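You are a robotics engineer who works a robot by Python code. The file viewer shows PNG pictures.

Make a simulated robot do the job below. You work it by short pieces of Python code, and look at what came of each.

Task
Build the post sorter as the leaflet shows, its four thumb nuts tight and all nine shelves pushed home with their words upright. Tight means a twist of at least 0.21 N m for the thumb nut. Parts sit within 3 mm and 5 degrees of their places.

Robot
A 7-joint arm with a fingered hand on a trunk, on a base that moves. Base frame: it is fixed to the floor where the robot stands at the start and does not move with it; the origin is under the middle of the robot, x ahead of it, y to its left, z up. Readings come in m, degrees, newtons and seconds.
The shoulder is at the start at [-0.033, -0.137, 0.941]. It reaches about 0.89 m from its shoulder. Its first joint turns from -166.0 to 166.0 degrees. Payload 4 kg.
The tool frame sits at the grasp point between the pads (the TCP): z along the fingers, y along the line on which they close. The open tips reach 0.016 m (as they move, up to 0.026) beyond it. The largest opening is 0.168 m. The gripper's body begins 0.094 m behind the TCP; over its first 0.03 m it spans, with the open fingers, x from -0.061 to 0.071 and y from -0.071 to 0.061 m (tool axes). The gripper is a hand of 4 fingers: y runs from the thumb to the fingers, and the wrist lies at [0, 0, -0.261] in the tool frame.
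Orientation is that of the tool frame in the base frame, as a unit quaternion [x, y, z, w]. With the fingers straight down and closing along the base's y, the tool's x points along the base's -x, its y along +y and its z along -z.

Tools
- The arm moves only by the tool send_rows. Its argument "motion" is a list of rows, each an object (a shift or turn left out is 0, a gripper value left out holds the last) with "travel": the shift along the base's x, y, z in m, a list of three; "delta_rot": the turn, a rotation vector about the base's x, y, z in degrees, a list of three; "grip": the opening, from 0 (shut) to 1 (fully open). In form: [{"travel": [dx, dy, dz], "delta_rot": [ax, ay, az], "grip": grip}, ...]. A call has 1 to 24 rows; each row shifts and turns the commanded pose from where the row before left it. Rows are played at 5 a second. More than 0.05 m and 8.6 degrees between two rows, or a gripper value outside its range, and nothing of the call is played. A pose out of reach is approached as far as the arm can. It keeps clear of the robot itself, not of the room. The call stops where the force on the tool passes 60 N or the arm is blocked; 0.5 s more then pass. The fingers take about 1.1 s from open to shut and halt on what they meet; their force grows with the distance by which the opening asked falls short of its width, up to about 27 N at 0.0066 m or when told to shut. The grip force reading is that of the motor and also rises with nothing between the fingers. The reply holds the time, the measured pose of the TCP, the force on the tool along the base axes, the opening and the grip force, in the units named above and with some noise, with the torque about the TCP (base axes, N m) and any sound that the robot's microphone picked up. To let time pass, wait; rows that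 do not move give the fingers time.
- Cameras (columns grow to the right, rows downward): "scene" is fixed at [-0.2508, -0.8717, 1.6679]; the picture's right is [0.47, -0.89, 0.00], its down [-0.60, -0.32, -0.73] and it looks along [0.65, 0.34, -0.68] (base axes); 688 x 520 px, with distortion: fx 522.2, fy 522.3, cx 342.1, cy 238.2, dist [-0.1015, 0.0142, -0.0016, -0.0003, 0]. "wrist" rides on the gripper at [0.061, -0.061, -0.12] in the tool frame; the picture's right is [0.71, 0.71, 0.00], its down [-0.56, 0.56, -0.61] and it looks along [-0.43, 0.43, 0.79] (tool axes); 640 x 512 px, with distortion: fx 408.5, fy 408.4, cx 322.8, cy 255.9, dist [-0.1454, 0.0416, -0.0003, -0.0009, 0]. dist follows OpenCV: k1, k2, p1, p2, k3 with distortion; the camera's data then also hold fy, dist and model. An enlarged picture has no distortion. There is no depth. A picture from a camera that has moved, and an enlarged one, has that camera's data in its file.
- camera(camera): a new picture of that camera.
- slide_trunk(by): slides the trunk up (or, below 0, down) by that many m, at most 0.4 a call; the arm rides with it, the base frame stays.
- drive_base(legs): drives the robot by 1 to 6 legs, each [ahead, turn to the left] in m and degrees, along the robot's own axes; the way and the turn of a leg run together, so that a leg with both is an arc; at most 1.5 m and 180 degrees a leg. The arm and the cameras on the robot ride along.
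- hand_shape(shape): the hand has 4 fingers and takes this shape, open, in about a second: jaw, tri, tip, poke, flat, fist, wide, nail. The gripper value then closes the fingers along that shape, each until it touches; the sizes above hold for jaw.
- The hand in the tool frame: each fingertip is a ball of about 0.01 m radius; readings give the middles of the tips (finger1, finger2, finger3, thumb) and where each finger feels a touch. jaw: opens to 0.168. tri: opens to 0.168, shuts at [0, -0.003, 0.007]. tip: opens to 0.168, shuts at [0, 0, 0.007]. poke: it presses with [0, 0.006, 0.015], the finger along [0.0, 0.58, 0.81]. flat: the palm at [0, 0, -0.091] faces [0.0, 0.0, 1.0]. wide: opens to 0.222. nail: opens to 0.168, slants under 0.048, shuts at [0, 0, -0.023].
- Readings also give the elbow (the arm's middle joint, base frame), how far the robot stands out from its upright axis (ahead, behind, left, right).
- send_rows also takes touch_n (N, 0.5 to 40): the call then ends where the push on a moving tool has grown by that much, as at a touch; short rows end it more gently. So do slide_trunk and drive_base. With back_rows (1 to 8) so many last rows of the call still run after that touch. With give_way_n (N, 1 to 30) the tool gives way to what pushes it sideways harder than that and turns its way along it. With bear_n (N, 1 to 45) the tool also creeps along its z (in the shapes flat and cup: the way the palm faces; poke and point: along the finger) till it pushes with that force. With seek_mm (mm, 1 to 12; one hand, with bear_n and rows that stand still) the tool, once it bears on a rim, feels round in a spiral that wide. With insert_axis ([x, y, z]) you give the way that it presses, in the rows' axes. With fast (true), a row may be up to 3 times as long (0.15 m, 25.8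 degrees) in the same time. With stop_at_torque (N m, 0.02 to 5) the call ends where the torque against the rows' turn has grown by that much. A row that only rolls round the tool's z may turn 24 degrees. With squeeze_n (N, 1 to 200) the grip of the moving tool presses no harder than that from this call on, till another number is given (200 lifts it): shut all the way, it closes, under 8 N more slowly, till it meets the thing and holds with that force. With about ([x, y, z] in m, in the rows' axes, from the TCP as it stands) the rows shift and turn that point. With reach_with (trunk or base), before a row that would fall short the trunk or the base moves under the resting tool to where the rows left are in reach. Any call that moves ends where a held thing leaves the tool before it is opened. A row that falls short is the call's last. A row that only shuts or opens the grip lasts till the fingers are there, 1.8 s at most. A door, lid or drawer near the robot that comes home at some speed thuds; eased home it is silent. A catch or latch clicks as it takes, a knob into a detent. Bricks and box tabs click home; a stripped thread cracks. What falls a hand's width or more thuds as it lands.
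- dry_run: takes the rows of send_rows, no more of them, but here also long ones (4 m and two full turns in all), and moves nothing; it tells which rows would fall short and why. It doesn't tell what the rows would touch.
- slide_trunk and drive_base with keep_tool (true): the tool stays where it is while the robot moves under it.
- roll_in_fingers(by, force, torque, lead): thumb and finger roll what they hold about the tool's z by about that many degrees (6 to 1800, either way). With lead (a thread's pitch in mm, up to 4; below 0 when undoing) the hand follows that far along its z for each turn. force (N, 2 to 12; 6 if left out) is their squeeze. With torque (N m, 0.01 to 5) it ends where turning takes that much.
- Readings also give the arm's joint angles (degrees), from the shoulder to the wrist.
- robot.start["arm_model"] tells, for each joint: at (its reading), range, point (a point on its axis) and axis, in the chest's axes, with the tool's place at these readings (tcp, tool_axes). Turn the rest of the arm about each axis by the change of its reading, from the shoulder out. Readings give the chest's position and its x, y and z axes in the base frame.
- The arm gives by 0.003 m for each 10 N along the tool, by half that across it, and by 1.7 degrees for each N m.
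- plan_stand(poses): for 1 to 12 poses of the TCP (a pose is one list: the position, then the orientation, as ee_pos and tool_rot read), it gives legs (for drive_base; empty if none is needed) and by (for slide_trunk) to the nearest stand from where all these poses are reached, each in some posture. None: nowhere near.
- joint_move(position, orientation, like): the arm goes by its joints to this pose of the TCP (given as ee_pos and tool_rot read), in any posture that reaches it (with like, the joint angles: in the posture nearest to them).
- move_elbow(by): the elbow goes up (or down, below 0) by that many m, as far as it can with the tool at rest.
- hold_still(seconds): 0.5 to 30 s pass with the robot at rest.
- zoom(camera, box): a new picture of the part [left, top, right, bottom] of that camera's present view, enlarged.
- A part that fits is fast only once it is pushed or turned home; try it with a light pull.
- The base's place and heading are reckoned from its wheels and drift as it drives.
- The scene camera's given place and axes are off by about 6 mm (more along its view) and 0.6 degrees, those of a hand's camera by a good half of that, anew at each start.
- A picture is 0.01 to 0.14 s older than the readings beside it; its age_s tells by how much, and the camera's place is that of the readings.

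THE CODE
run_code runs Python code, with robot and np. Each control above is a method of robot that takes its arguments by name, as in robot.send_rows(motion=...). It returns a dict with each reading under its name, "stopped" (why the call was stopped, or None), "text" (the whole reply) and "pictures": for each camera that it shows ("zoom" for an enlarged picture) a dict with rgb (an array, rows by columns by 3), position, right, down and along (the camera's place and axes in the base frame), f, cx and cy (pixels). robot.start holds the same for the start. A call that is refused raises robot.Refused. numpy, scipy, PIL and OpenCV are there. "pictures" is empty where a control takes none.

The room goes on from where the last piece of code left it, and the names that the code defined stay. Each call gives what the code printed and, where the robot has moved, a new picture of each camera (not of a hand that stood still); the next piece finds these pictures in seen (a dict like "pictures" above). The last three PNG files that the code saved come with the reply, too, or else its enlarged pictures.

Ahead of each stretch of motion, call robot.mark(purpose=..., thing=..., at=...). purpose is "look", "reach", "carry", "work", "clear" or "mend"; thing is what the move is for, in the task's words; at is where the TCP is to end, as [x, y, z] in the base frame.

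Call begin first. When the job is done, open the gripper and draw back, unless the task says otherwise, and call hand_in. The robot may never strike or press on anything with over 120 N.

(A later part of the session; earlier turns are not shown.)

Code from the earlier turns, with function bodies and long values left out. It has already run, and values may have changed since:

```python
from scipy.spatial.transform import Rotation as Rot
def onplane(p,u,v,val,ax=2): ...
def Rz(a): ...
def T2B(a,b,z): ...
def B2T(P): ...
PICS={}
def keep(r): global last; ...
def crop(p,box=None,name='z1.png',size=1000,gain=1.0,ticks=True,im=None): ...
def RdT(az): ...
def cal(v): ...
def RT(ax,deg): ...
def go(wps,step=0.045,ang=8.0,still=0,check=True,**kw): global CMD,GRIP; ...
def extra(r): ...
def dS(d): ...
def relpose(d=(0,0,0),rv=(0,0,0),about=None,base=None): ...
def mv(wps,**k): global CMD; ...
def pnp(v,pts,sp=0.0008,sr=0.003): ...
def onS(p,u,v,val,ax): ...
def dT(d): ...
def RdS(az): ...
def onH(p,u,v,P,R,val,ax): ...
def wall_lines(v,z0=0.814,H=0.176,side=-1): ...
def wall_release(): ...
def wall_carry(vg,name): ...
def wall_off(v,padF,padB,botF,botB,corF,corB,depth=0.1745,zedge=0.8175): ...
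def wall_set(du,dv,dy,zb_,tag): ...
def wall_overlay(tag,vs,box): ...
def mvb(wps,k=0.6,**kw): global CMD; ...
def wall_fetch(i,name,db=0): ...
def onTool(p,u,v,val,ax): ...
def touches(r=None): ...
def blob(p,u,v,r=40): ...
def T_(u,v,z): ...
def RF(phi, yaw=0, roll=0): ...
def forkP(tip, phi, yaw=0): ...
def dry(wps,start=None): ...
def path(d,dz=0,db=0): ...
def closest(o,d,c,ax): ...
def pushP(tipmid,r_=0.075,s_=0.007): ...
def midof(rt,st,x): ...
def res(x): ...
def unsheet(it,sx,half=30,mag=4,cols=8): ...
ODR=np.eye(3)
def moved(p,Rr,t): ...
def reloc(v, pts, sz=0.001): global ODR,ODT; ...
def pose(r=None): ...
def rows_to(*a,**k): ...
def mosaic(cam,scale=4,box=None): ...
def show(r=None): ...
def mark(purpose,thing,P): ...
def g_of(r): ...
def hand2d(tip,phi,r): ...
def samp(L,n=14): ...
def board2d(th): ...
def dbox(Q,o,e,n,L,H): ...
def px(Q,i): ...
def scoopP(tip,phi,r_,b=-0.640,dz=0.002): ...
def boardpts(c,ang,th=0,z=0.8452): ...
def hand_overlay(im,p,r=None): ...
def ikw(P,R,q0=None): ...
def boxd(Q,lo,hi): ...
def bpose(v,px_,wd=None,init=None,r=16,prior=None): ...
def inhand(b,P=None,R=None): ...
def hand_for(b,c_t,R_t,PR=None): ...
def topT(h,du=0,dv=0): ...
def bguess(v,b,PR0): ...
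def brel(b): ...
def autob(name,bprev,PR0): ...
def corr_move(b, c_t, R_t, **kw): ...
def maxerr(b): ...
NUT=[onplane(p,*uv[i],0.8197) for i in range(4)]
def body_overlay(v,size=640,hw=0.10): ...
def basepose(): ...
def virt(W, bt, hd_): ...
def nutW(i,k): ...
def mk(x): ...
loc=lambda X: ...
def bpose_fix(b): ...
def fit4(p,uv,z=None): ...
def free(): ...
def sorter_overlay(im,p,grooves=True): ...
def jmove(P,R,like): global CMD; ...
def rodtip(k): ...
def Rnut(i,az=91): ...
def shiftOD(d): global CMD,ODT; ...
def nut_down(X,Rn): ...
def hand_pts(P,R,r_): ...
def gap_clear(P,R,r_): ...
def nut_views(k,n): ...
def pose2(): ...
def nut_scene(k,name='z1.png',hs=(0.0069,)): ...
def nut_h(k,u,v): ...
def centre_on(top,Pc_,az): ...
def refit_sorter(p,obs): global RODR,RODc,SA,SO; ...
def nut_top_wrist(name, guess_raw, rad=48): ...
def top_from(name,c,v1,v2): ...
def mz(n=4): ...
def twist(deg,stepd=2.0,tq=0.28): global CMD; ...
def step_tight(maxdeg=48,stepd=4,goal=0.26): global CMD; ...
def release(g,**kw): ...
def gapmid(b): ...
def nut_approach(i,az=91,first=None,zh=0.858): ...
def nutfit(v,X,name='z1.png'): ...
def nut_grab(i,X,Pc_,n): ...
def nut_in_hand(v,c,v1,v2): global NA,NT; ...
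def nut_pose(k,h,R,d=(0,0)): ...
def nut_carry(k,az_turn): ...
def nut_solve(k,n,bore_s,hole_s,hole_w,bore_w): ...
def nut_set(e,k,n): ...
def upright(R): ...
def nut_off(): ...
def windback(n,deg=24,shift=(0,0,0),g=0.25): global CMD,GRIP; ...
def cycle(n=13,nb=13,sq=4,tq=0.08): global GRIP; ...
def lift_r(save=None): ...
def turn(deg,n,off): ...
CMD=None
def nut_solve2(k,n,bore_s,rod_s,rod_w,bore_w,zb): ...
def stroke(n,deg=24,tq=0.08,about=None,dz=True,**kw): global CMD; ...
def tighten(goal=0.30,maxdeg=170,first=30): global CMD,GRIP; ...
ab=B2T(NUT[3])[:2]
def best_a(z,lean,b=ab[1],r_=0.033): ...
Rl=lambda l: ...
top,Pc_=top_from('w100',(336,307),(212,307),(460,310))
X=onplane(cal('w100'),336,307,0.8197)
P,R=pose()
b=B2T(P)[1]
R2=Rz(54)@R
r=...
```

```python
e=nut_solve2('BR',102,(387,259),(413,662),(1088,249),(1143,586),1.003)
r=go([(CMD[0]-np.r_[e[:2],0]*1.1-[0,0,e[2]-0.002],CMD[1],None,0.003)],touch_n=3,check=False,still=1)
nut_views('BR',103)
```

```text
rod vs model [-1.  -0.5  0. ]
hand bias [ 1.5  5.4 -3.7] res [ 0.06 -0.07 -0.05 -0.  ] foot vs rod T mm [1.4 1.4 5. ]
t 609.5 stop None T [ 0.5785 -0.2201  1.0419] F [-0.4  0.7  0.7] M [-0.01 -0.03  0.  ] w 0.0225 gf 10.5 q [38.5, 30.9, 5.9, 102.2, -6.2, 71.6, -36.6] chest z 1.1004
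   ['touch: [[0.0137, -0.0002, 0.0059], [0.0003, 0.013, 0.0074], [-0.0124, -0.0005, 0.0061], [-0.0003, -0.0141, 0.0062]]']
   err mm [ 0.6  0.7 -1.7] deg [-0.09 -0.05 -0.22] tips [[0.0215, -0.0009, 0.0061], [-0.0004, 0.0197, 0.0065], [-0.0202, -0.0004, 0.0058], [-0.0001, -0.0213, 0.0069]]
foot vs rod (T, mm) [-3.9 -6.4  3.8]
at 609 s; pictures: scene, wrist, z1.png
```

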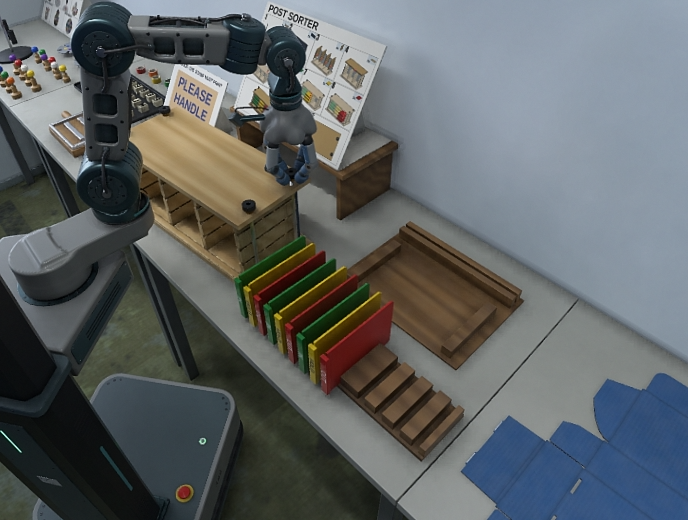

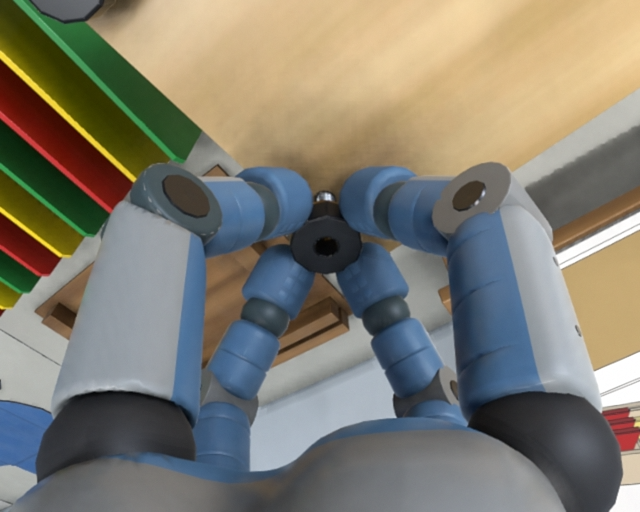

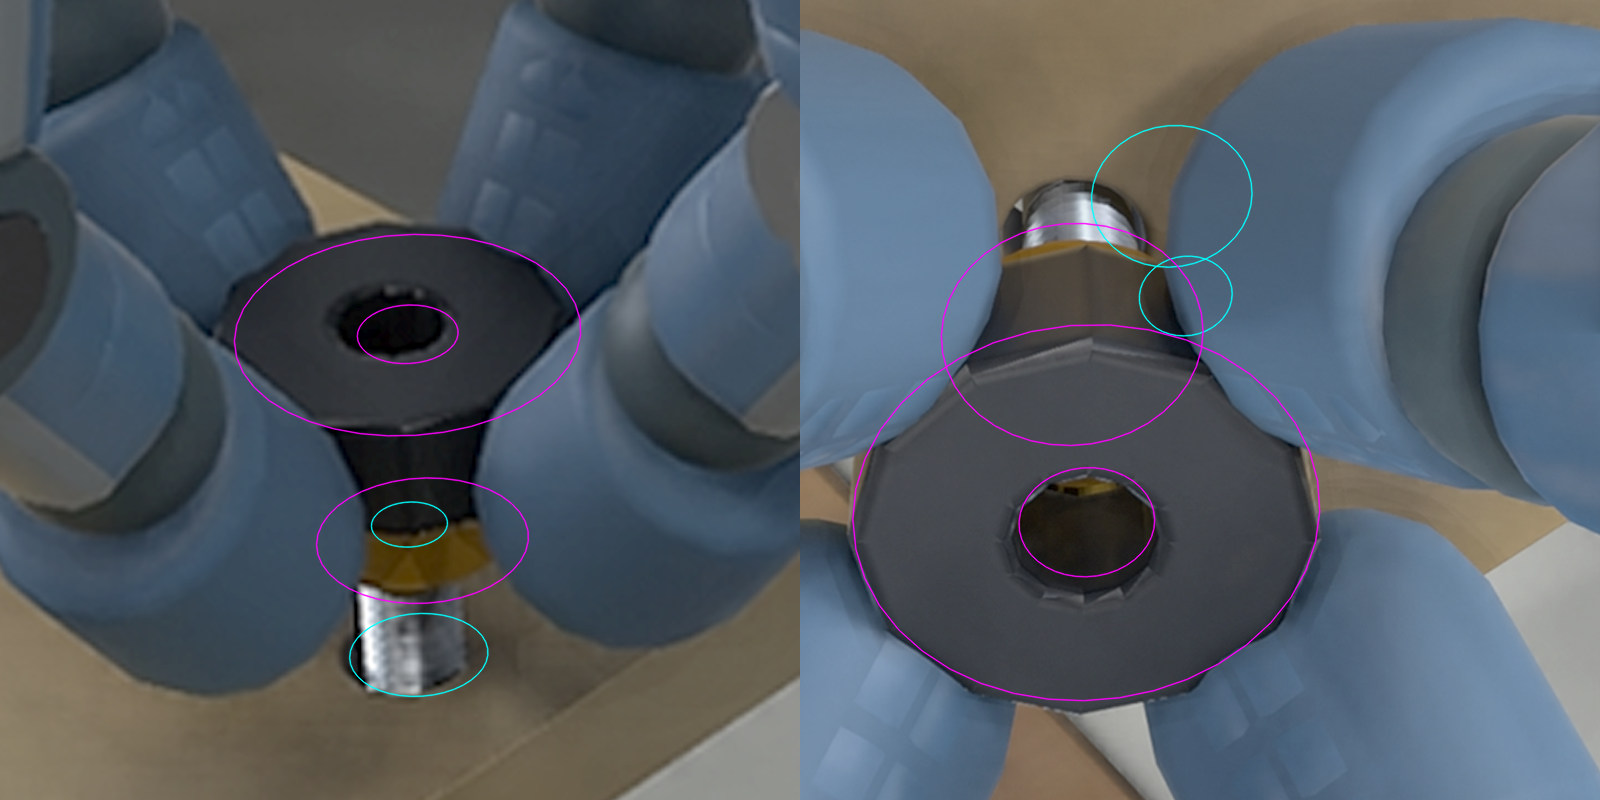

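```python
e=nut_solve2('BR',103,(391,322),(413,662),(1083,243),(1085,538),1.003)
if np.hypot(*e[:2])<0.0018:
    z0=pose2()[0][2];lat=-np.r_[e[:2],0]
    r=go([(CMD[0]+lat+[0,0,-max(e[2],0)-0.001],CMD[1],None,0.002),(CMD[0]+lat+[0,0,-e[2]-0.007],CMD[1],None,0.002)],touch_n=3,check=False)
    print('foot below tip by',(z0-pose2()[0][2]-e[2]).round(4));im=nut_scene('BR','z2.png')
```

```text
rod vs model [-1.  -0.5  0. ]
hand bias [ 1.8  5.1 -3.7] res [-0.01 -0.27 -0.24  0.16] foot vs rod T mm [-0.9 -1.   1.2]
t 611.0 stop None T [ 0.5794 -0.2195  1.0358] F [-3.4 -0.8  1.4] M [-0.05  0.02  0.01] w 0.0226 gf 9.1 q [38.3, 30.7, 6.5, 103.0, -5.7, 70.3, -37.2] chest z 1.1004
   ['touch: [[0.0137, 0.0005, 0.0058], [0.0002, 0.0124, 0.0072], [-0.013, 0.0007, 0.0073], [-0.0001, -0.0145, 0.0071]]']
   err mm [0.7 0.3 0.4] deg [-0.09 -0.06  0.27] tips [[0.0209, -0.0006, 0.0074], [-0.0001, 0.0188, 0.0062], [-0.0202, -0.0004, 0.0058], [-0.0001, -0.0213, 0.0069]]
foot below tip by 0.0054
at 611 s; pictures: scene, wrist, z2.png
```

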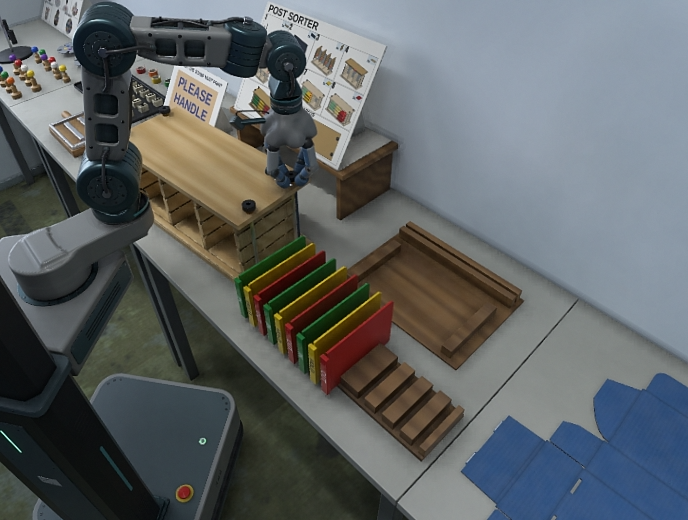

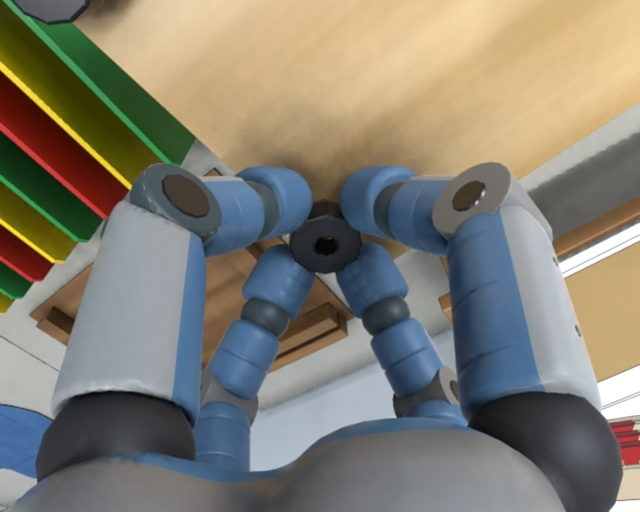

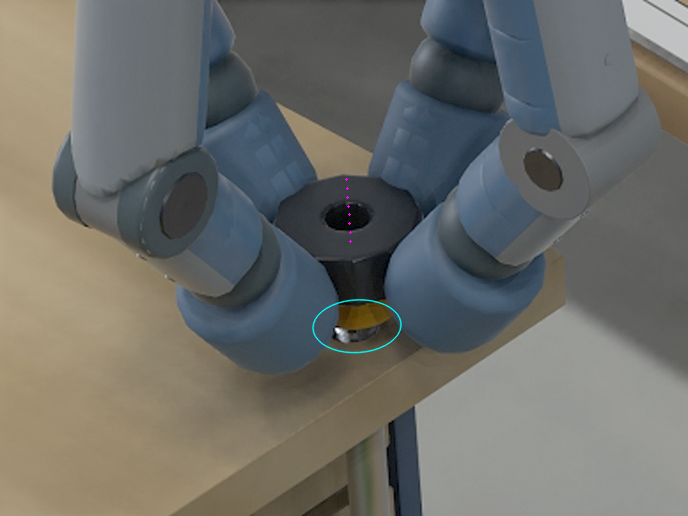

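```python
nut_h('BR',347,215)
mark('work','thumb nut',pose()[0]-[0,0,0.008])
P,R=pose2();F=ODR@np.array(last['contact_force']);tg=P+(R@nut_off()+F*0.00015)*[1,1,0]-[0,0,0.002]
r=keep(robot.send_rows(motion=[{'grip':0.25}]));GRIP=0.25
assert free()
CMD=(P,R);r=go([(tg,upright(R),None)],check=False)
for n,nb in ((8,13),(13,13),(13,13),(13,13)):
    if r is None or r['stopped'] or not free(): break
    r=cycle(n,nb)
im=nut_scene('BR','z2.png')
```

```text
top above rod tip 0.0128, foot above board 0.0059, off axis 0.0003
t 612.8 stop None T [ 0.5794 -0.2187  1.0323] F [-0.6 -0.1 -0.2] M [ 0.01 -0.02 -0.01] w 0.0423 gf 0.0 q [37.6, 29.5, 6.5, 103.4, -0.7, 69.9, -40.1] chest z 1.1004
   err mm [ 0.4  1.2 -1.9] deg [ 0.14 -0.22 -0.03] tips [[0.0312, 0.0002, 0.0069], [0.0004, 0.0309, 0.0069], [-0.0295, 0.0004, 0.0068], [-0.0001, -0.031, 0.0073]]
off [0.0007 0.     0.    ] gf 3.1 F [1.4, -0.2, 0.7] [[0.0144, -0.0002, 0.0068], [-0.0001, 0.0137, 0.0069], [-0.0128, 0.0001, 0.0064], [-0.0006, -0.0131, 0.007]]
t 616.2 stop None T [ 0.5785 -0.2177  1.0313] F [1.4 0.1 1.2] M [-0.01 -0.01  0.05] w 0.0226 gf 2.5 q [18.7, 54.3, 14.5, 93.2, 0.2, 72.4, 145.7] chest z 1.1004
   ['touch: [[0.0142, 0.0, 0.0064], [-0.0007, 0.0131, 0.0077], [-0.0134, -0.0001, 0.0073], [0.0, -0.014, 0.0073]]']
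   j7 turned 185.9 [[0.0226, 0.0003, 0.007], [-0.0009, 0.0211, 0.0066], [-0.0211, 0.0, 0.0065], [0.0008, -0.021, 0.0067]]
shift [ 0.0001 -0.0007  0.    ]
t 620.5 stop None T [ 0.5791 -0.2179  1.0305] F [-0.7  0.4 -0.2] M [ 0.01 -0.02 -0.03] w 0.0411 gf 0.1 q [53.8, 5.2, 4.1, 106.7, 0.5, 69.6, -152.9] chest z 1.1004
off [-0.0004  0.0004  0.    ] gf 3.2 F [0.5, -1.2, -0.3] [[0.0142, -0.0015, 0.0071], [-0.0002, 0.0146, 0.0075], [-0.0136, 0.0009, 0.007], [-0.0008, -0.0144, 0.007]]
t 624.6 stop None T [ 0.5812 -0.2186  1.0294] F [ 1.4 -1.5 -0.6] M [-0.03  0.    0.  ] w 0.0218 gf 4.2 q [18.8, 54.1, 14.5, 93.5, 0.2, 71.9, 145.6] chest z 1.1004
   ['touch: [[0.0135, -0.0006, 0.0065], [0.0014, 0.0156, 0.0066], [-0.015, 0.0005, 0.006], [-0.0007, -0.0133, 0.0078]]']
   j7 turned 298.1 [[0.0209, -0.0004, 0.0071], [0.0001, 0.0221, 0.0074], [-0.0222, -0.001, 0.0051], [-0.0002, -0.0205, 0.0069]]
shift [-0.0006  0.0005  0.    ]
t 628.7 stop None T [ 0.5791 -0.2191  1.0307] F [0.1 0.1 0.2] M [0.02 0.02 0.  ] w 0.0414 gf 0.1 q [54.1, 4.6, 4.1, 106.6, 0.8, 69.6, -153.0] chest z 1.1004
off [-0.001  -0.0003  0.    ] gf 2.8 F [0.0, -2.1, 0.3] [[0.0148, 0.0009, 0.0072], [-0.001, 0.0145, 0.0072], [-0.0143, -0.0012, 0.0069], [0.0004, -0.0141, 0.0056]]
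t 633.1 stop None T [ 0.5798 -0.2183  1.0286] F [-0.1 -0.9  0.7] M [-0.01  0.02  0.03] w 0.0243 gf 3.7 q [19.4, 53.6, 14.6, 93.5, 0.0, 72.2, 145.9] chest z 1.1004
   ['touch: [[0.0129, 0.0009, 0.0067], [-0.0013, 0.0143, 0.0066], [-0.0141, -0.0003, 0.007], [0.0003, -0.0138, 0.0067]]']
   j7 turned 298.5 [[0.0215, 0.0, 0.0067], [-0.0001, 0.0223, 0.0059], [-0.0222, 0.0003, 0.0069], [0.0004, -0.0214, 0.0069]]
shift [-0.0005  0.0002  0.    ]
t 637.1 stop None T [ 0.5797 -0.2188  1.0278] F [-0.3  0.4  1.2] M [-0.    0.01  0.01] w 0.0416 gf 0.1 q [52.8, 6.9, 4.5, 106.5, 0.1, 69.3, -153.4] chest z 1.1004
off [-0.0005  0.0007  0.    ] gf 4.3 F [-0.4, -0.4, 0.0] [[0.014, -0.0003, 0.0066], [-0.0002, 0.0146, 0.0077], [-0.0135, 0.0, 0.0072], [-0.0008, -0.0124, 0.0058]]
t 641.7 stop None T [ 0.5792 -0.2179  1.0272] F [-0.5  0.  -0.3] M [-0.01  0.03  0.02] w 0.024 gf 3.6 q [18.5, 54.6, 14.9, 93.5, 0.0, 71.6, 145.7] chest z 1.1005
   ['touch: [[0.0126, -0.0004, 0.0067], [-0.0002, 0.0136, 0.0068], [-0.0138, -0.0006, 0.0065], [0.0001, -0.0129, 0.0057]]']
   j7 turned 298.7 [[0.0207, -0.0001, 0.007], [0.0, 0.0215, 0.0074], [-0.0211, 0.0, 0.0073], [-0.0002, -0.02, 0.0052]]
shift [-0.0008  0.0002  0.    ]
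t 645.7 stop None T [ 0.5789 -0.2197  1.0284] F [-0.4  0.2  0. ] M [ 0.01  0.   -0.03] w 0.0427 gf 0.0 q [51.7, 8.5, 4.4, 106.9, 0.6, 68.9, -154.2] chest z 1.0998
at 646 s; pictures: scene, wrist, z2.png
```

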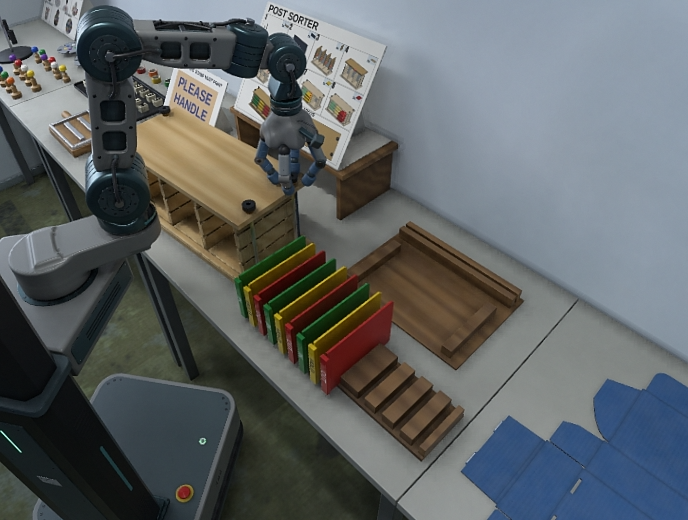

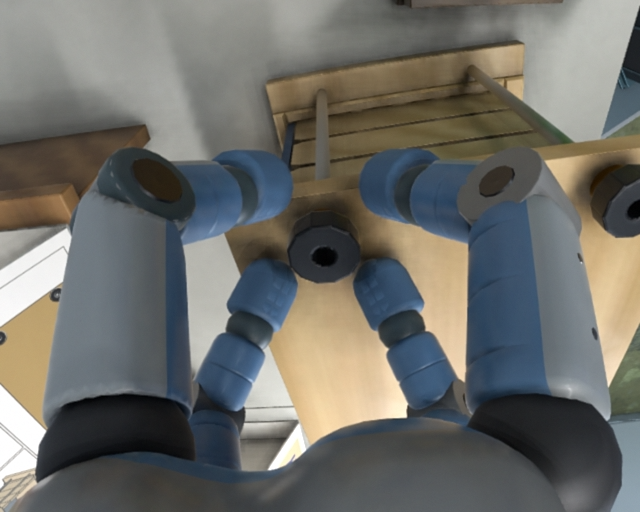

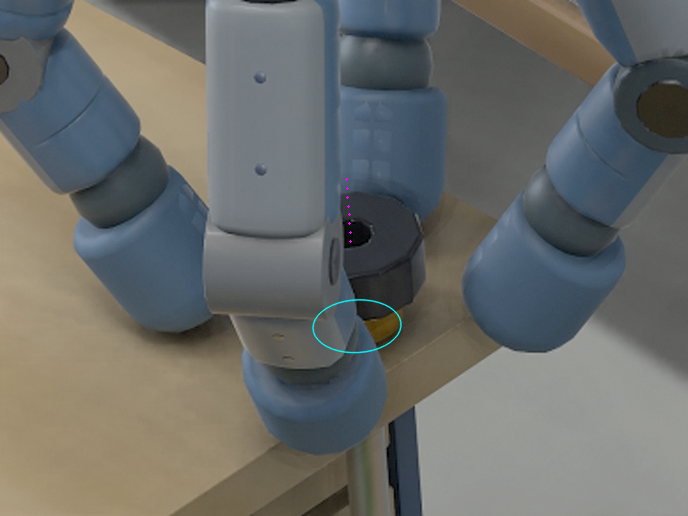

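```python
nut_h('BR',349,233)
r=cycle(13,0,sq=5,tq=0.1)
P,R=pose();sh=(R@nut_off()+ODR@np.array(last['contact_force'])*0.00015)*[1,1,0]+[0,0,0.0007]
M0=r['torque'][2]
r=windback(9,shift=sh)
if r is not None and free(): tighten(goal=0.31,maxdeg=220,first=40 if M0<0.08 else 30)
print('lift',lift_r())
```

```text
top above rod tip 0.0087, foot above board 0.0018, off axis 0.0002
off [-0.0007 -0.0001  0.    ] gf 4.4 F [0.7, -0.9, 0.8] [[0.0127, -0.0012, 0.0067], [0.0001, 0.0133, 0.0073], [-0.0153, 0.0006, 0.0071], [-0.0009, -0.014, 0.0075]]
t 650.0 stop stopped in row 13: the torque grew by the amount asked; the commanded pose is now the measured one T [ 0.5823 -0.2205  1.0291] F [ 1.4 -3.2 -0.4] M [-0.02 -0.03  0.01] w 0.0212 gf 5.0 q [21.8, 50.6, 13.1, 95.6, -0.1, 70.4, 99.0] chest z 1.0997
   ['touch: [[0.0089, -0.0009, 0.0055], [-0.0022, 0.0138, 0.0077], [-0.0183, 0.0008, 0.0084], [-0.0004, -0.0132, 0.0074]]', 'stopped in row 13: the torque grew by the amount asked; the commanded pose is now the measured one']
   j7 turned 252.9 [[0.0162, 0.0006, 0.0048], [-0.0001, 0.0212, 0.0078], [-0.0248, 0.001, 0.008], [-0.0003, -0.0203, 0.0066]]
t 653.6 stop None T [ 0.5782 -0.2195  1.0293] F [ 0.4  0.5 -0.1] M [ 0.01 -0.03  0.  ] w 0.0419 gf 0.2 q [45.6, 17.5, 5.2, 105.6, 0.6, 69.7, -108.6] chest z 1.0997
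off [-0.0012  0.0007  0.    ] [-0.4, -0.1, -0.6] 18.8
[(40, 0.04, -69.9, 5.4, None), (70, 0.03, -40.9, 2.8, None), (100, 0.17, -12.5, 0.6, None), (130, 0.41, 16.3, 2.6, None)]
t 662.4 stop None T [ 0.5799 -0.2165  1.0279] F [-2.6 -0.  -3.9] M [-0.06 -0.04  0.41] w 0.0238 gf 27.3 q [30.2, 40.0, 9.4, 100.6, -1.7, 70.1, 16.3] chest z 1.0997
   ['touch: [[0.0119, 0.0004, 0.0052], [-0.0002, 0.0132, 0.0055], [-0.0156, -0.0001, 0.0064], [0.0002, -0.0135, 0.0058]]']
lift 0.03
at 662 s; pictures: scene, wrist, 1794_zoom.png
```

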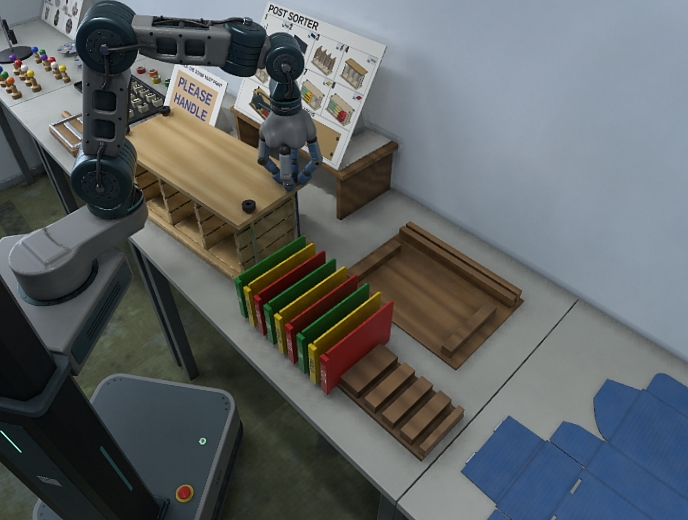

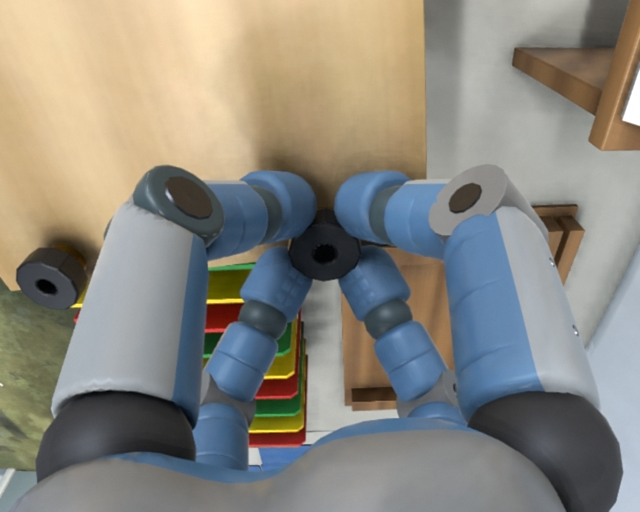

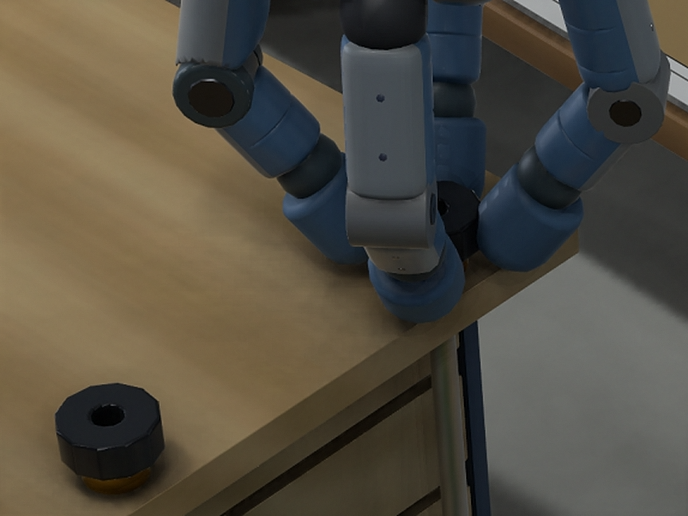

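```python
print(last['text'][-400:])
def hop(Pn,az,g=0.29):
    mark('clear','thumb nut',pose()[0]+[0,0,0.035])
    assert release(g)
    P,R=pose()
    r=mv([(P+[0,0,0.03],R,None,0.015)],touch_n=6);assert not r['stopped']
    mark('reach','thumb nut',Pn)
    d=(Pn-P)*[1,1,0];d/=np.linalg.norm(d);Rn=RdT(az)
    return go([(P+d*0.03+[0,0,0.04],R,None),(Pn-d*0.012+[0,0,0.038],Rn,None),(Pn+[0,0,0.026],Rn,None,0.015)],still=1)
PBL=T2B(0.541,0.2348,1.027)
hop(PBL,150)
PICS['w104']=mosaic('wrist',4,(250,150,400,310));crop(PICS['w104'],None,'z1.png',max(PICS['w104']['rgb'].shape[:2]),1.9)
print('lift',lift_r('z2.png'))
```

```text
.4, 100.6, -1.7, 70.1, 16.3]
elbow: [0.3038, -0.1633, 1.3516]
joints allow a turn about the tool's z of: [160.0, -200.0]
trunk travel left (down, up): [-0.584, 0.006]
robot x, y, heading: [0.0344, -0.086, 18.0]
stands out: [0.407, 0.262, 0.267, 0.492]
chest position: [0.0377, -0.0858, 1.0997]
chest axes: [[0.9509, 0.3094, -0.0002], [-0.3094, 0.9509, 0.0004], [0.0003, -0.0003, 1.0]]
stops so far: 1
t 665.5 stop None T [ 0.5792 -0.2172  1.0254] F [-1.   1.1  1.1] M [0.05 0.03 0.  ] w 0.0503 gf 0.1 q [30.1, 40.0, 9.6, 100.8, -1.6, 69.6, 16.6] chest z 1.0998
   ['mean force: [-0.04, 0.07, 0.07]', 'touch: [-, -, -, [-0.0039, -0.0345, 0.0172]]']
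   tips [[0.0328, 0.0, 0.0057], [-0.0004, 0.0342, 0.0057], [-0.034, -0.0001, 0.0062], [0.0001, -0.0334, 0.0058]]
t 666.3 stop None T [ 0.5793 -0.2173  1.0258] F [-0.2 -0.8  3.1] M [0.09 0.03 0.03] w 0.0488 gf 0.1 q [30.2, 40.0, 9.6, 100.7, -1.7, 69.8, 16.5] chest z 1.0998
   ['mean force: [-0.36, 0.08, 2.07]', 'touch: [[0.0347, 0.0035, 0.018], -, -, [-0.0038, -0.0344, 0.0176]]']
   tips [[0.0335, 0.0003, 0.0072], [-0.0004, 0.0342, 0.0057], [-0.034, -0.0001, 0.0062], [-0.001, -0.0342, 0.0069]]
free False
Traceback (most recent call last):
  File "code221", line 11, in <module>
    hop(PBL,150)
    ~~~^^^^^^^^^
  File "code221", line 4, in hop
    assert release(g)
           ~~~~~~~^^^
AssertionError
at 666 s; pictures: scene, wrist
```

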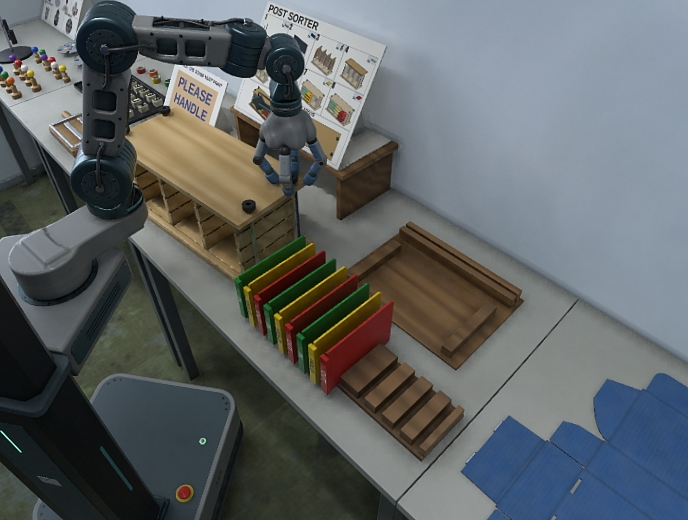

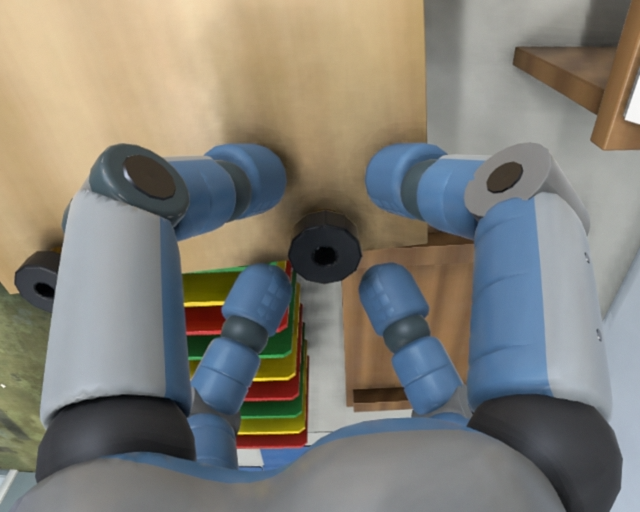

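```python
def free(): return last['grip_force']<2 and not any((t is not None and not (t[2]>0.0155 and np.hypot(t[0],t[1])>0.026)) for t in (last.get('touch') or []))
def hop(Pn,az,g=0.29,rel=True):
    mark('clear','thumb nut',pose()[0]+[0,0,0.035])
    if rel: keep(robot.send_rows(motion=[{'grip':g}]));globals()['GRIP']=g;show()
    if not free(): release(g)
    assert free()
    P,R=pose()
    r=mv([(P+[0,0,0.03],R,None,0.015)],touch_n=8);assert not r['stopped']
    mark('reach','thumb nut',Pn)
    d=(Pn-P)*[1,1,0];d/=np.linalg.norm(d);Rn=RdT(az)
    return go([(P+d*0.03+[0,0,0.04],R,None),(Pn-d*0.012+[0,0,0.038],Rn,None),(Pn+[0,0,0.026],Rn,None,0.015)],still=1)
PBL=T2B(0.541,0.2348,1.0275)
hop(PBL,150,rel=False)
PICS['w104']=mosaic('wrist',4,(250,150,400,310));crop(PICS['w104'],None,'z1.png',max(PICS['w104']['rgb'].shape[:2]),1.9)
print('lift',lift_r('z2.png'))
```

```text
t 667.9 stop None T [ 0.5787 -0.2173  1.0593] F [0.3 1.1 1.1] M [ 0.02 -0.02  0.01] w 0.0501 gf 0.0 q [30.9, 39.1, 7.9, 96.4, -2.2, 75.7, 17.4] chest z 1.0997
   err mm [-0.6  0.   3.5] deg [-0.14 -0.21 -0.  ] tips [[0.0335, 0.0003, 0.0072], [-0.0004, 0.0342, 0.0057], [-0.034, -0.0001, 0.0062], [0.0006, -0.0334, 0.0058]]
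t 670.9 stop None T [0.5417 0.2358 1.0567] F [-0.1  0.1  0.4] M [-0.03 -0.04 -0.02] w 0.0507 gf 0.1 q [-6.6, 15.4, 5.3, 100.1, 0.0, 74.2, 12.9] chest z 1.0997
   err mm [0.7 1.  3.2] deg [ 0.19 -0.36 -0.23] tips [[0.0335, 0.0003, 0.0072], [-0.0004, 0.0342, 0.0057], [-0.034, -0.0001, 0.0062], [0.0006, -0.0334, 0.0058]]
lift 0.0
at 671 s; pictures: scene, wrist, z1.png, z2.png
```

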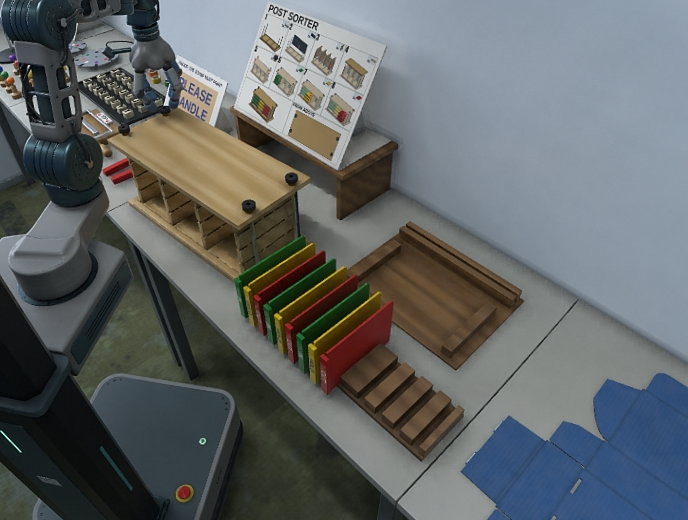

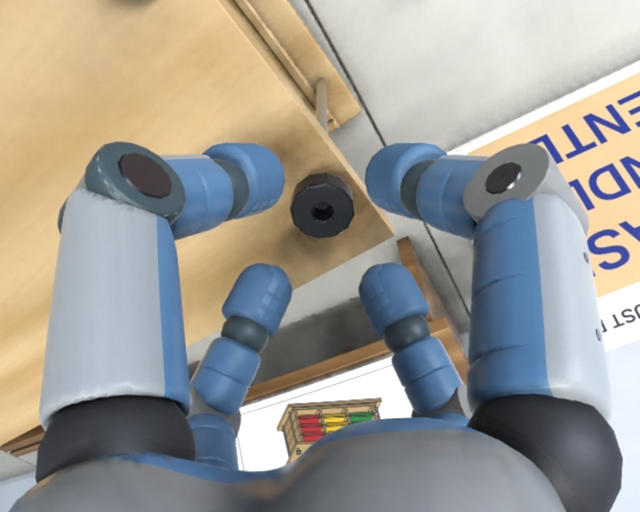

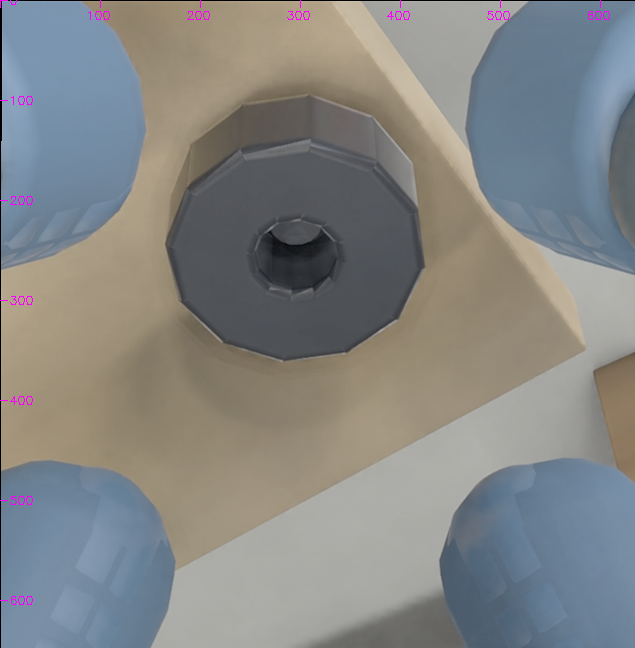

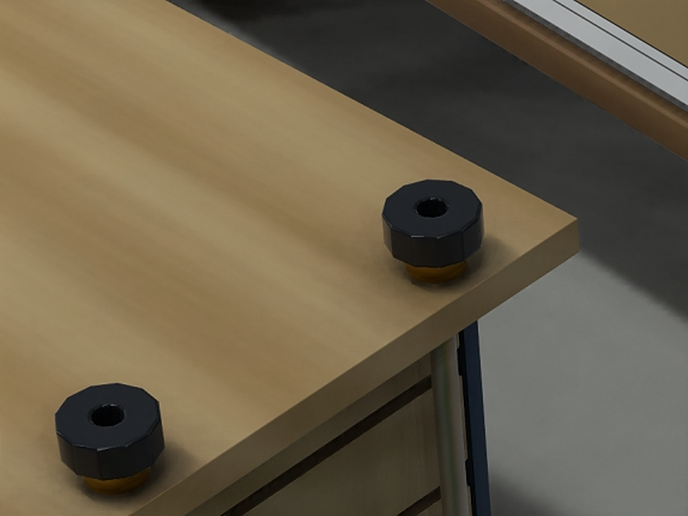

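```python
def tighten(goal=0.30,maxdeg=170,first=30,slope=0.008):
    global CMD,GRIP
    r=keep(robot.send_rows(motion=[{'grip':0.0}],squeeze_n=200));GRIP=0;off=nut_off();tot=0;M=0;out=[]
    print('off',off.round(4),r['contact_force'],r['grip_force'],r.get('touch'))
    while tot<maxdeg and last['joint angles'][6]<160:
        deg=first if tot==0 else float(np.clip((goal+0.015-M)/slope,3,30));n=int(np.ceil(deg/4))
        R=Rot.from_quat(last['tool_rot']).as_matrix()
        r=keep(robot.send_rows(motion=[dict(delta_rot=[0,0,-deg/n],travel=[0,0,-0.00125*deg/360/n])]*n,about=(R@off).tolist(),stop_at_torque=max(0.42-max(M,0),0.1)));tot+=deg;M=r['torque'][2]
        out.append((round(tot),M,r['joint angles'][6],round(float(np.hypot(*r['contact_force'][:2])),1),r['stopped']))
        if any(w in r['text'] for w in ('sound','crack','heard')): print(r['text'])
        if M>=goal or r['stopped']: break
    CMD=None;print(out);show(r);extra(r);return M
def down_on(v,c,v1,v2,zt=1.026):
    top,Pc_=top_from(v,c,v1,v2);X=onplane(cal(v),*c,zt);X=np.r_[(top[:2]+X[:2])/2,zt];print(B2T(X))
    d=X+[0,0,0.0018]-Pc_
    return go([(CMD[0]+d*[1,1,0.4],CMD[1],None,0.012),(CMD[0]+d,CMD[1],0.25,0.008)],touch_n=4)
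r=down_on('w104',(295,255),(166,244),(424,267))
mark('work','thumb nut',pose()[0])
if not r['stopped']: tighten(goal=0.30,first=12)
```

```text
range 0.1699 top [0.5412 0.2353 1.0275] in tool [-0.0009 -0.001   0.028 ]
[0.5416 0.2351 1.026 ]
t 672.5 stop None T [0.542  0.2344 1.0287] F [ 0.4 -0.5  1.2] M [-0.03  0.02  0.  ] w 0.0406 gf 0.0 q [-6.8, 15.8, 6.2, 104.5, -0.1, 68.9, 12.8] chest z 1.0998
   err mm [1.3 0.8 3. ] deg [ 0.3  -0.42 -0.23] tips [[0.023, -0.0001, 0.0046], [0.0004, 0.0233, 0.0043], [-0.0232, 0.0001, 0.0037], [-0.0007, -0.0261, 0.0052]]
off [-0.0001  0.0004  0.    ] [-2.0, -0.9, -0.6] 26.7 [[0.0125, -0.0003, 0.0063], [0.0009, 0.0143, 0.0068], [-0.0138, -0.0004, 0.0062], [-0.0006, -0.0136, 0.0059]]
[(12, 0.02, 23.7, 3.0, None), (42, 0.22, 51.6, 1.8, None), (54, 0.36, 62.4, 0.6, None)]
t 678.3 stop None T [0.5423 0.2344 1.0286] F [-0.6  0.1  0.4] M [-0.01 -0.03  0.36] w 0.0233 gf 26.8 q [-13.6, 25.1, 8.0, 102.5, 1.0, 69.3, 62.4] chest z 1.0997
   ['touch: [[0.014, -0.0001, 0.0057], [0.0002, 0.0139, 0.0064], [-0.0134, 0.0007, 0.006], [0.0004, -0.0132, 0.0056]]']
at 678 s; pictures: scene, wrist
```

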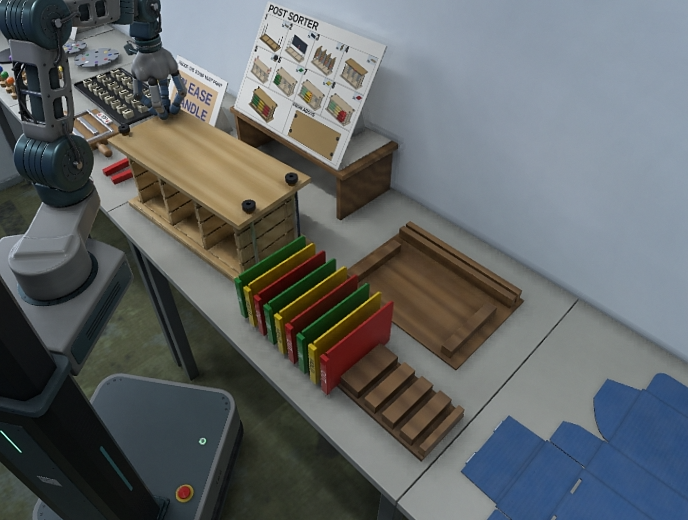

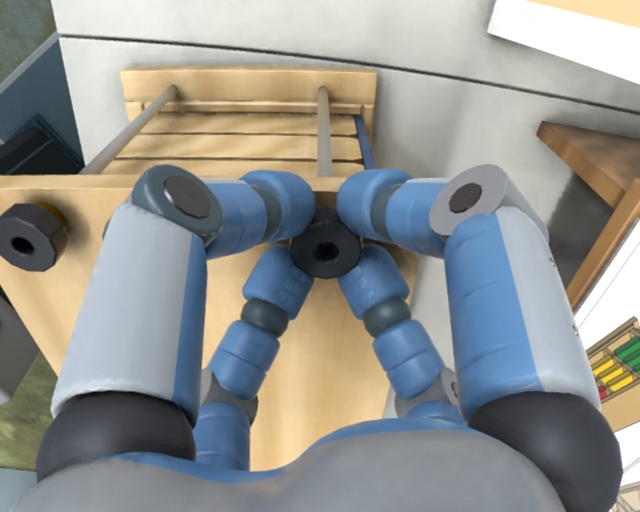

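```python
PFL=rodtip('FL')-dT([0.004,0.0035,0]);PFL[2]=1.0275
hop(PFL,110)
PICS['w105']=mosaic('wrist',4,(250,150,400,310));crop(PICS['w105'],None,'z1.png',max(PICS['w105']['rgb'].shape[:2]),1.9)
```

```text
t 680.0 stop None T [0.5412 0.2341 1.0294] F [-0.7 -0.4  0.3] M [ 0.03 -0.03  0.03] w 0.0481 gf 0.1 q [-13.6, 25.2, 8.0, 102.3, 0.9, 69.5, 62.9] chest z 1.0997
t 681.7 stop None T [0.5429 0.2338 1.058 ] F [0.1 0.4 0.4] M [-0.01 -0.   -0.04] w 0.0478 gf 0.0 q [-13.1, 24.4, 6.7, 98.0, 1.2, 75.1, 62.8] chest z 1.0997
   err mm [ 1.7 -0.3 -1.4] deg [0. 0. 0.] tips [[0.0335, -0.0003, 0.0071], [0.0007, 0.0339, 0.0056], [-0.0344, -0.0002, 0.0067], [0.0003, -0.0338, 0.0075]]
t 683.1 stop None T [0.4212 0.2269 1.0528] F [-0.8  0.6  0.3] M [-0.02 -0.02 -0.04] w 0.0478 gf 0.1 q [-20.0, 25.8, -15.0, 122.0, -0.1, 72.9, 55.9] chest z 1.0997
   err mm [-0.5  1.9 -0.7] deg [-0.09 -0.08 -0.17] tips [[0.0335, -0.0003, 0.0071], [0.0007, 0.0339, 0.0056], [-0.0344, -0.0002, 0.0067], [0.0003, -0.0338, 0.0075]]
at 683 s; pictures: scene, wrist, z1.png
```

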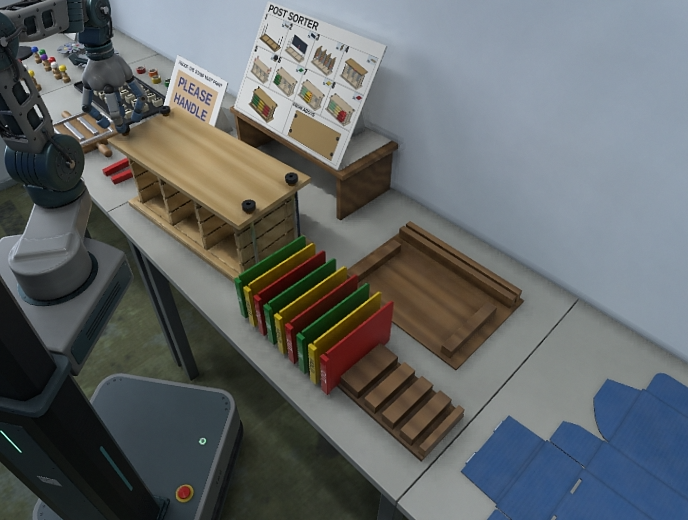

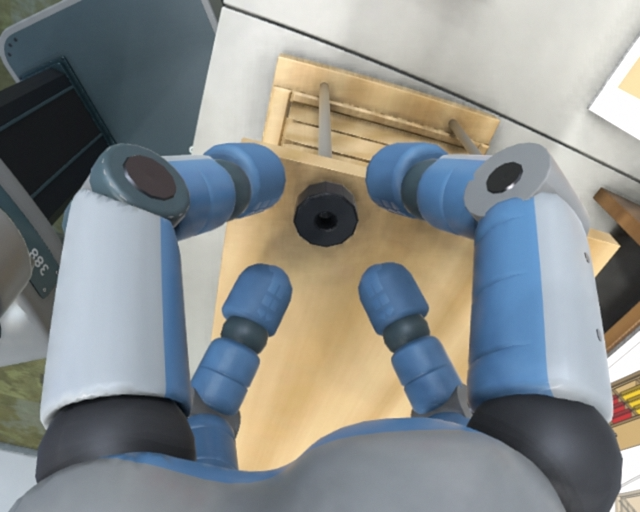

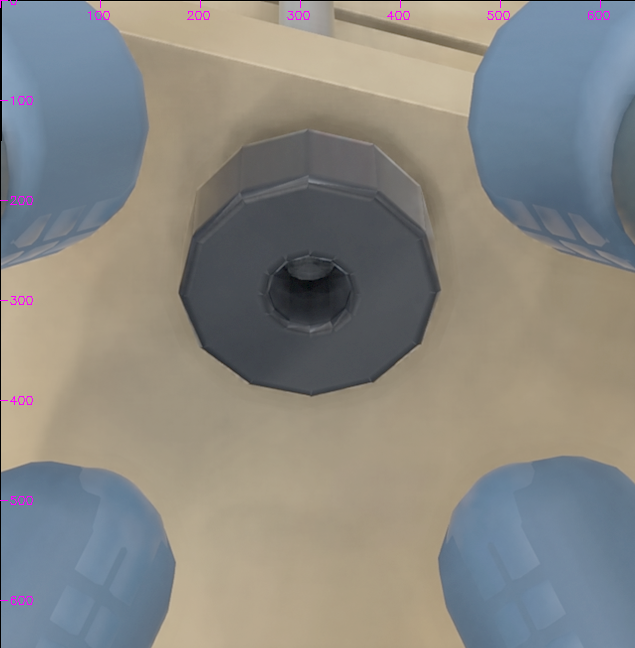

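```python
r=down_on('w105',(310,291),(179,293),(440,289))
mark('work','thumb nut',pose()[0])
if not r['stopped']: tighten(goal=0.29,first=4,slope=0.02)
```

```text
range 0.1683 top [0.4224 0.2248 1.0297] in tool [-0.0014  0.0017  0.0246]
[0.4228 0.2237 1.026 ]
t 684.6 stop None T [0.4227 0.223  1.0266] F [-0.3  0.6  0. ] M [0.   0.02 0.  ] w 0.0424 gf 0.0 q [-19.5, 26.2, -13.7, 126.2, -0.1, 67.5, 55.1] chest z 1.0997
   err mm [-0.4  1.  -0.3] deg [ 0.    0.   -0.17] tips [[0.0287, -0.0002, 0.0056], [0.0, 0.0302, 0.0061], [-0.0294, 0.0008, 0.0059], [-0.0005, -0.0298, 0.0061]]
off [ 0.0012 -0.0026  0.    ] [0.9, 0.0, 1.5] 18.6 [[0.0146, 0.0, 0.0073], [0.0001, 0.0134, 0.0109], [-0.0128, 0.0002, 0.0056], [-0.0001, -0.0161, 0.0067]]
[(4, 0.31, 58.0, 0.9, None)]
t 687.0 stop None T [0.4243 0.222  1.0257] F [ 0.5 -0.7 -0.7] M [-0.04 -0.04  0.31] w 0.0258 gf 26.7 q [-20.0, 26.8, -13.6, 126.2, 0.2, 67.4, 58.0] chest z 1.0997
   ['touch: [[0.0139, 0.0004, 0.0063], [0.001, 0.0119, 0.0061], [-0.0128, -0.0003, 0.0063], [-0.0001, -0.0151, 0.005]]']
at 687 s; pictures: scene, wrist
```

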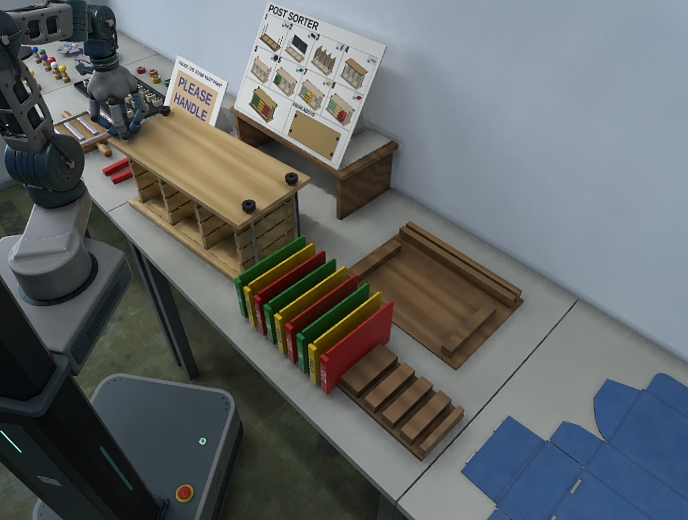

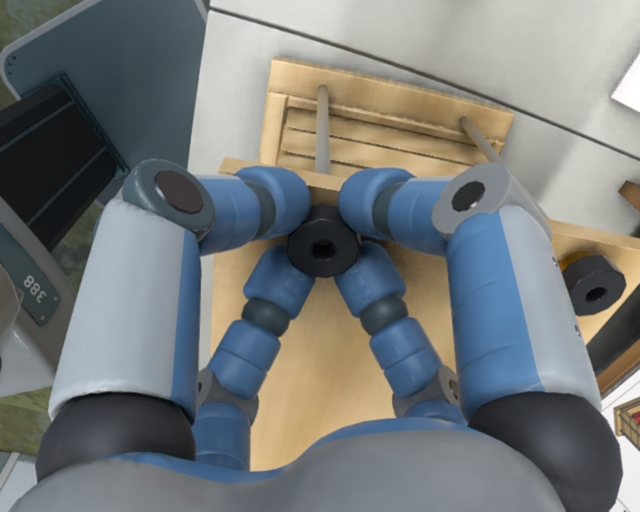

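```python
PFR=T2B(0.459,-0.2278,1.0275)
hop(PFR,105)
PICS['w106']=mosaic('wrist',4,(250,150,400,310));crop(PICS['w106'],None,'z1.png',max(PICS['w106']['rgb'].shape[:2]),1.9)
PICS['w106b']=mosaic('wrist',2)
```

```text
t 688.6 stop None T [0.424  0.2234 1.0271] F [0.4 0.7 0.4] M [-0.02 -0.01 -0.02] w 0.0497 gf 0.0 q [-20.1, 27.0, -13.6, 126.0, 0.1, 67.6, 58.6] chest z 1.0997
t 690.2 stop None T [0.4238 0.2251 1.0568] F [ 0.7 -0.7  0.9] M [-0.   -0.02  0.01] w 0.0497 gf 0.0 q [-20.0, 26.7, -15.1, 121.3, 0.1, 73.8, 58.7] chest z 1.0997
   err mm [-0.1  1.6 -0.3] deg [-0.09 -0.07 -0.  ] tips [[0.0343, -0.0005, 0.007], [0.0002, 0.0339, 0.0062], [-0.0344, 0.0007, 0.0064], [-0.0002, -0.034, 0.0069]]
t 693.3 stop None T [ 0.4595 -0.2299  1.0515] F [-0.3  0.2 -0.4] M [-0.05 -0.01 -0.01] w 0.0497 gf 0.0 q [43.9, 35.3, -15.4, 122.6, 0.0, 73.0, -12.5] chest z 1.0997
   err mm [ 0.5 -2.1 -2. ] deg [ 0.18  0.14 -0.26] tips [[0.0343, -0.0005, 0.007], [0.0002, 0.0339, 0.0062], [-0.0344, 0.0007, 0.0064], [-0.0002, -0.034, 0.0069]]
at 693 s; pictures: scene, wrist, z1.png
```

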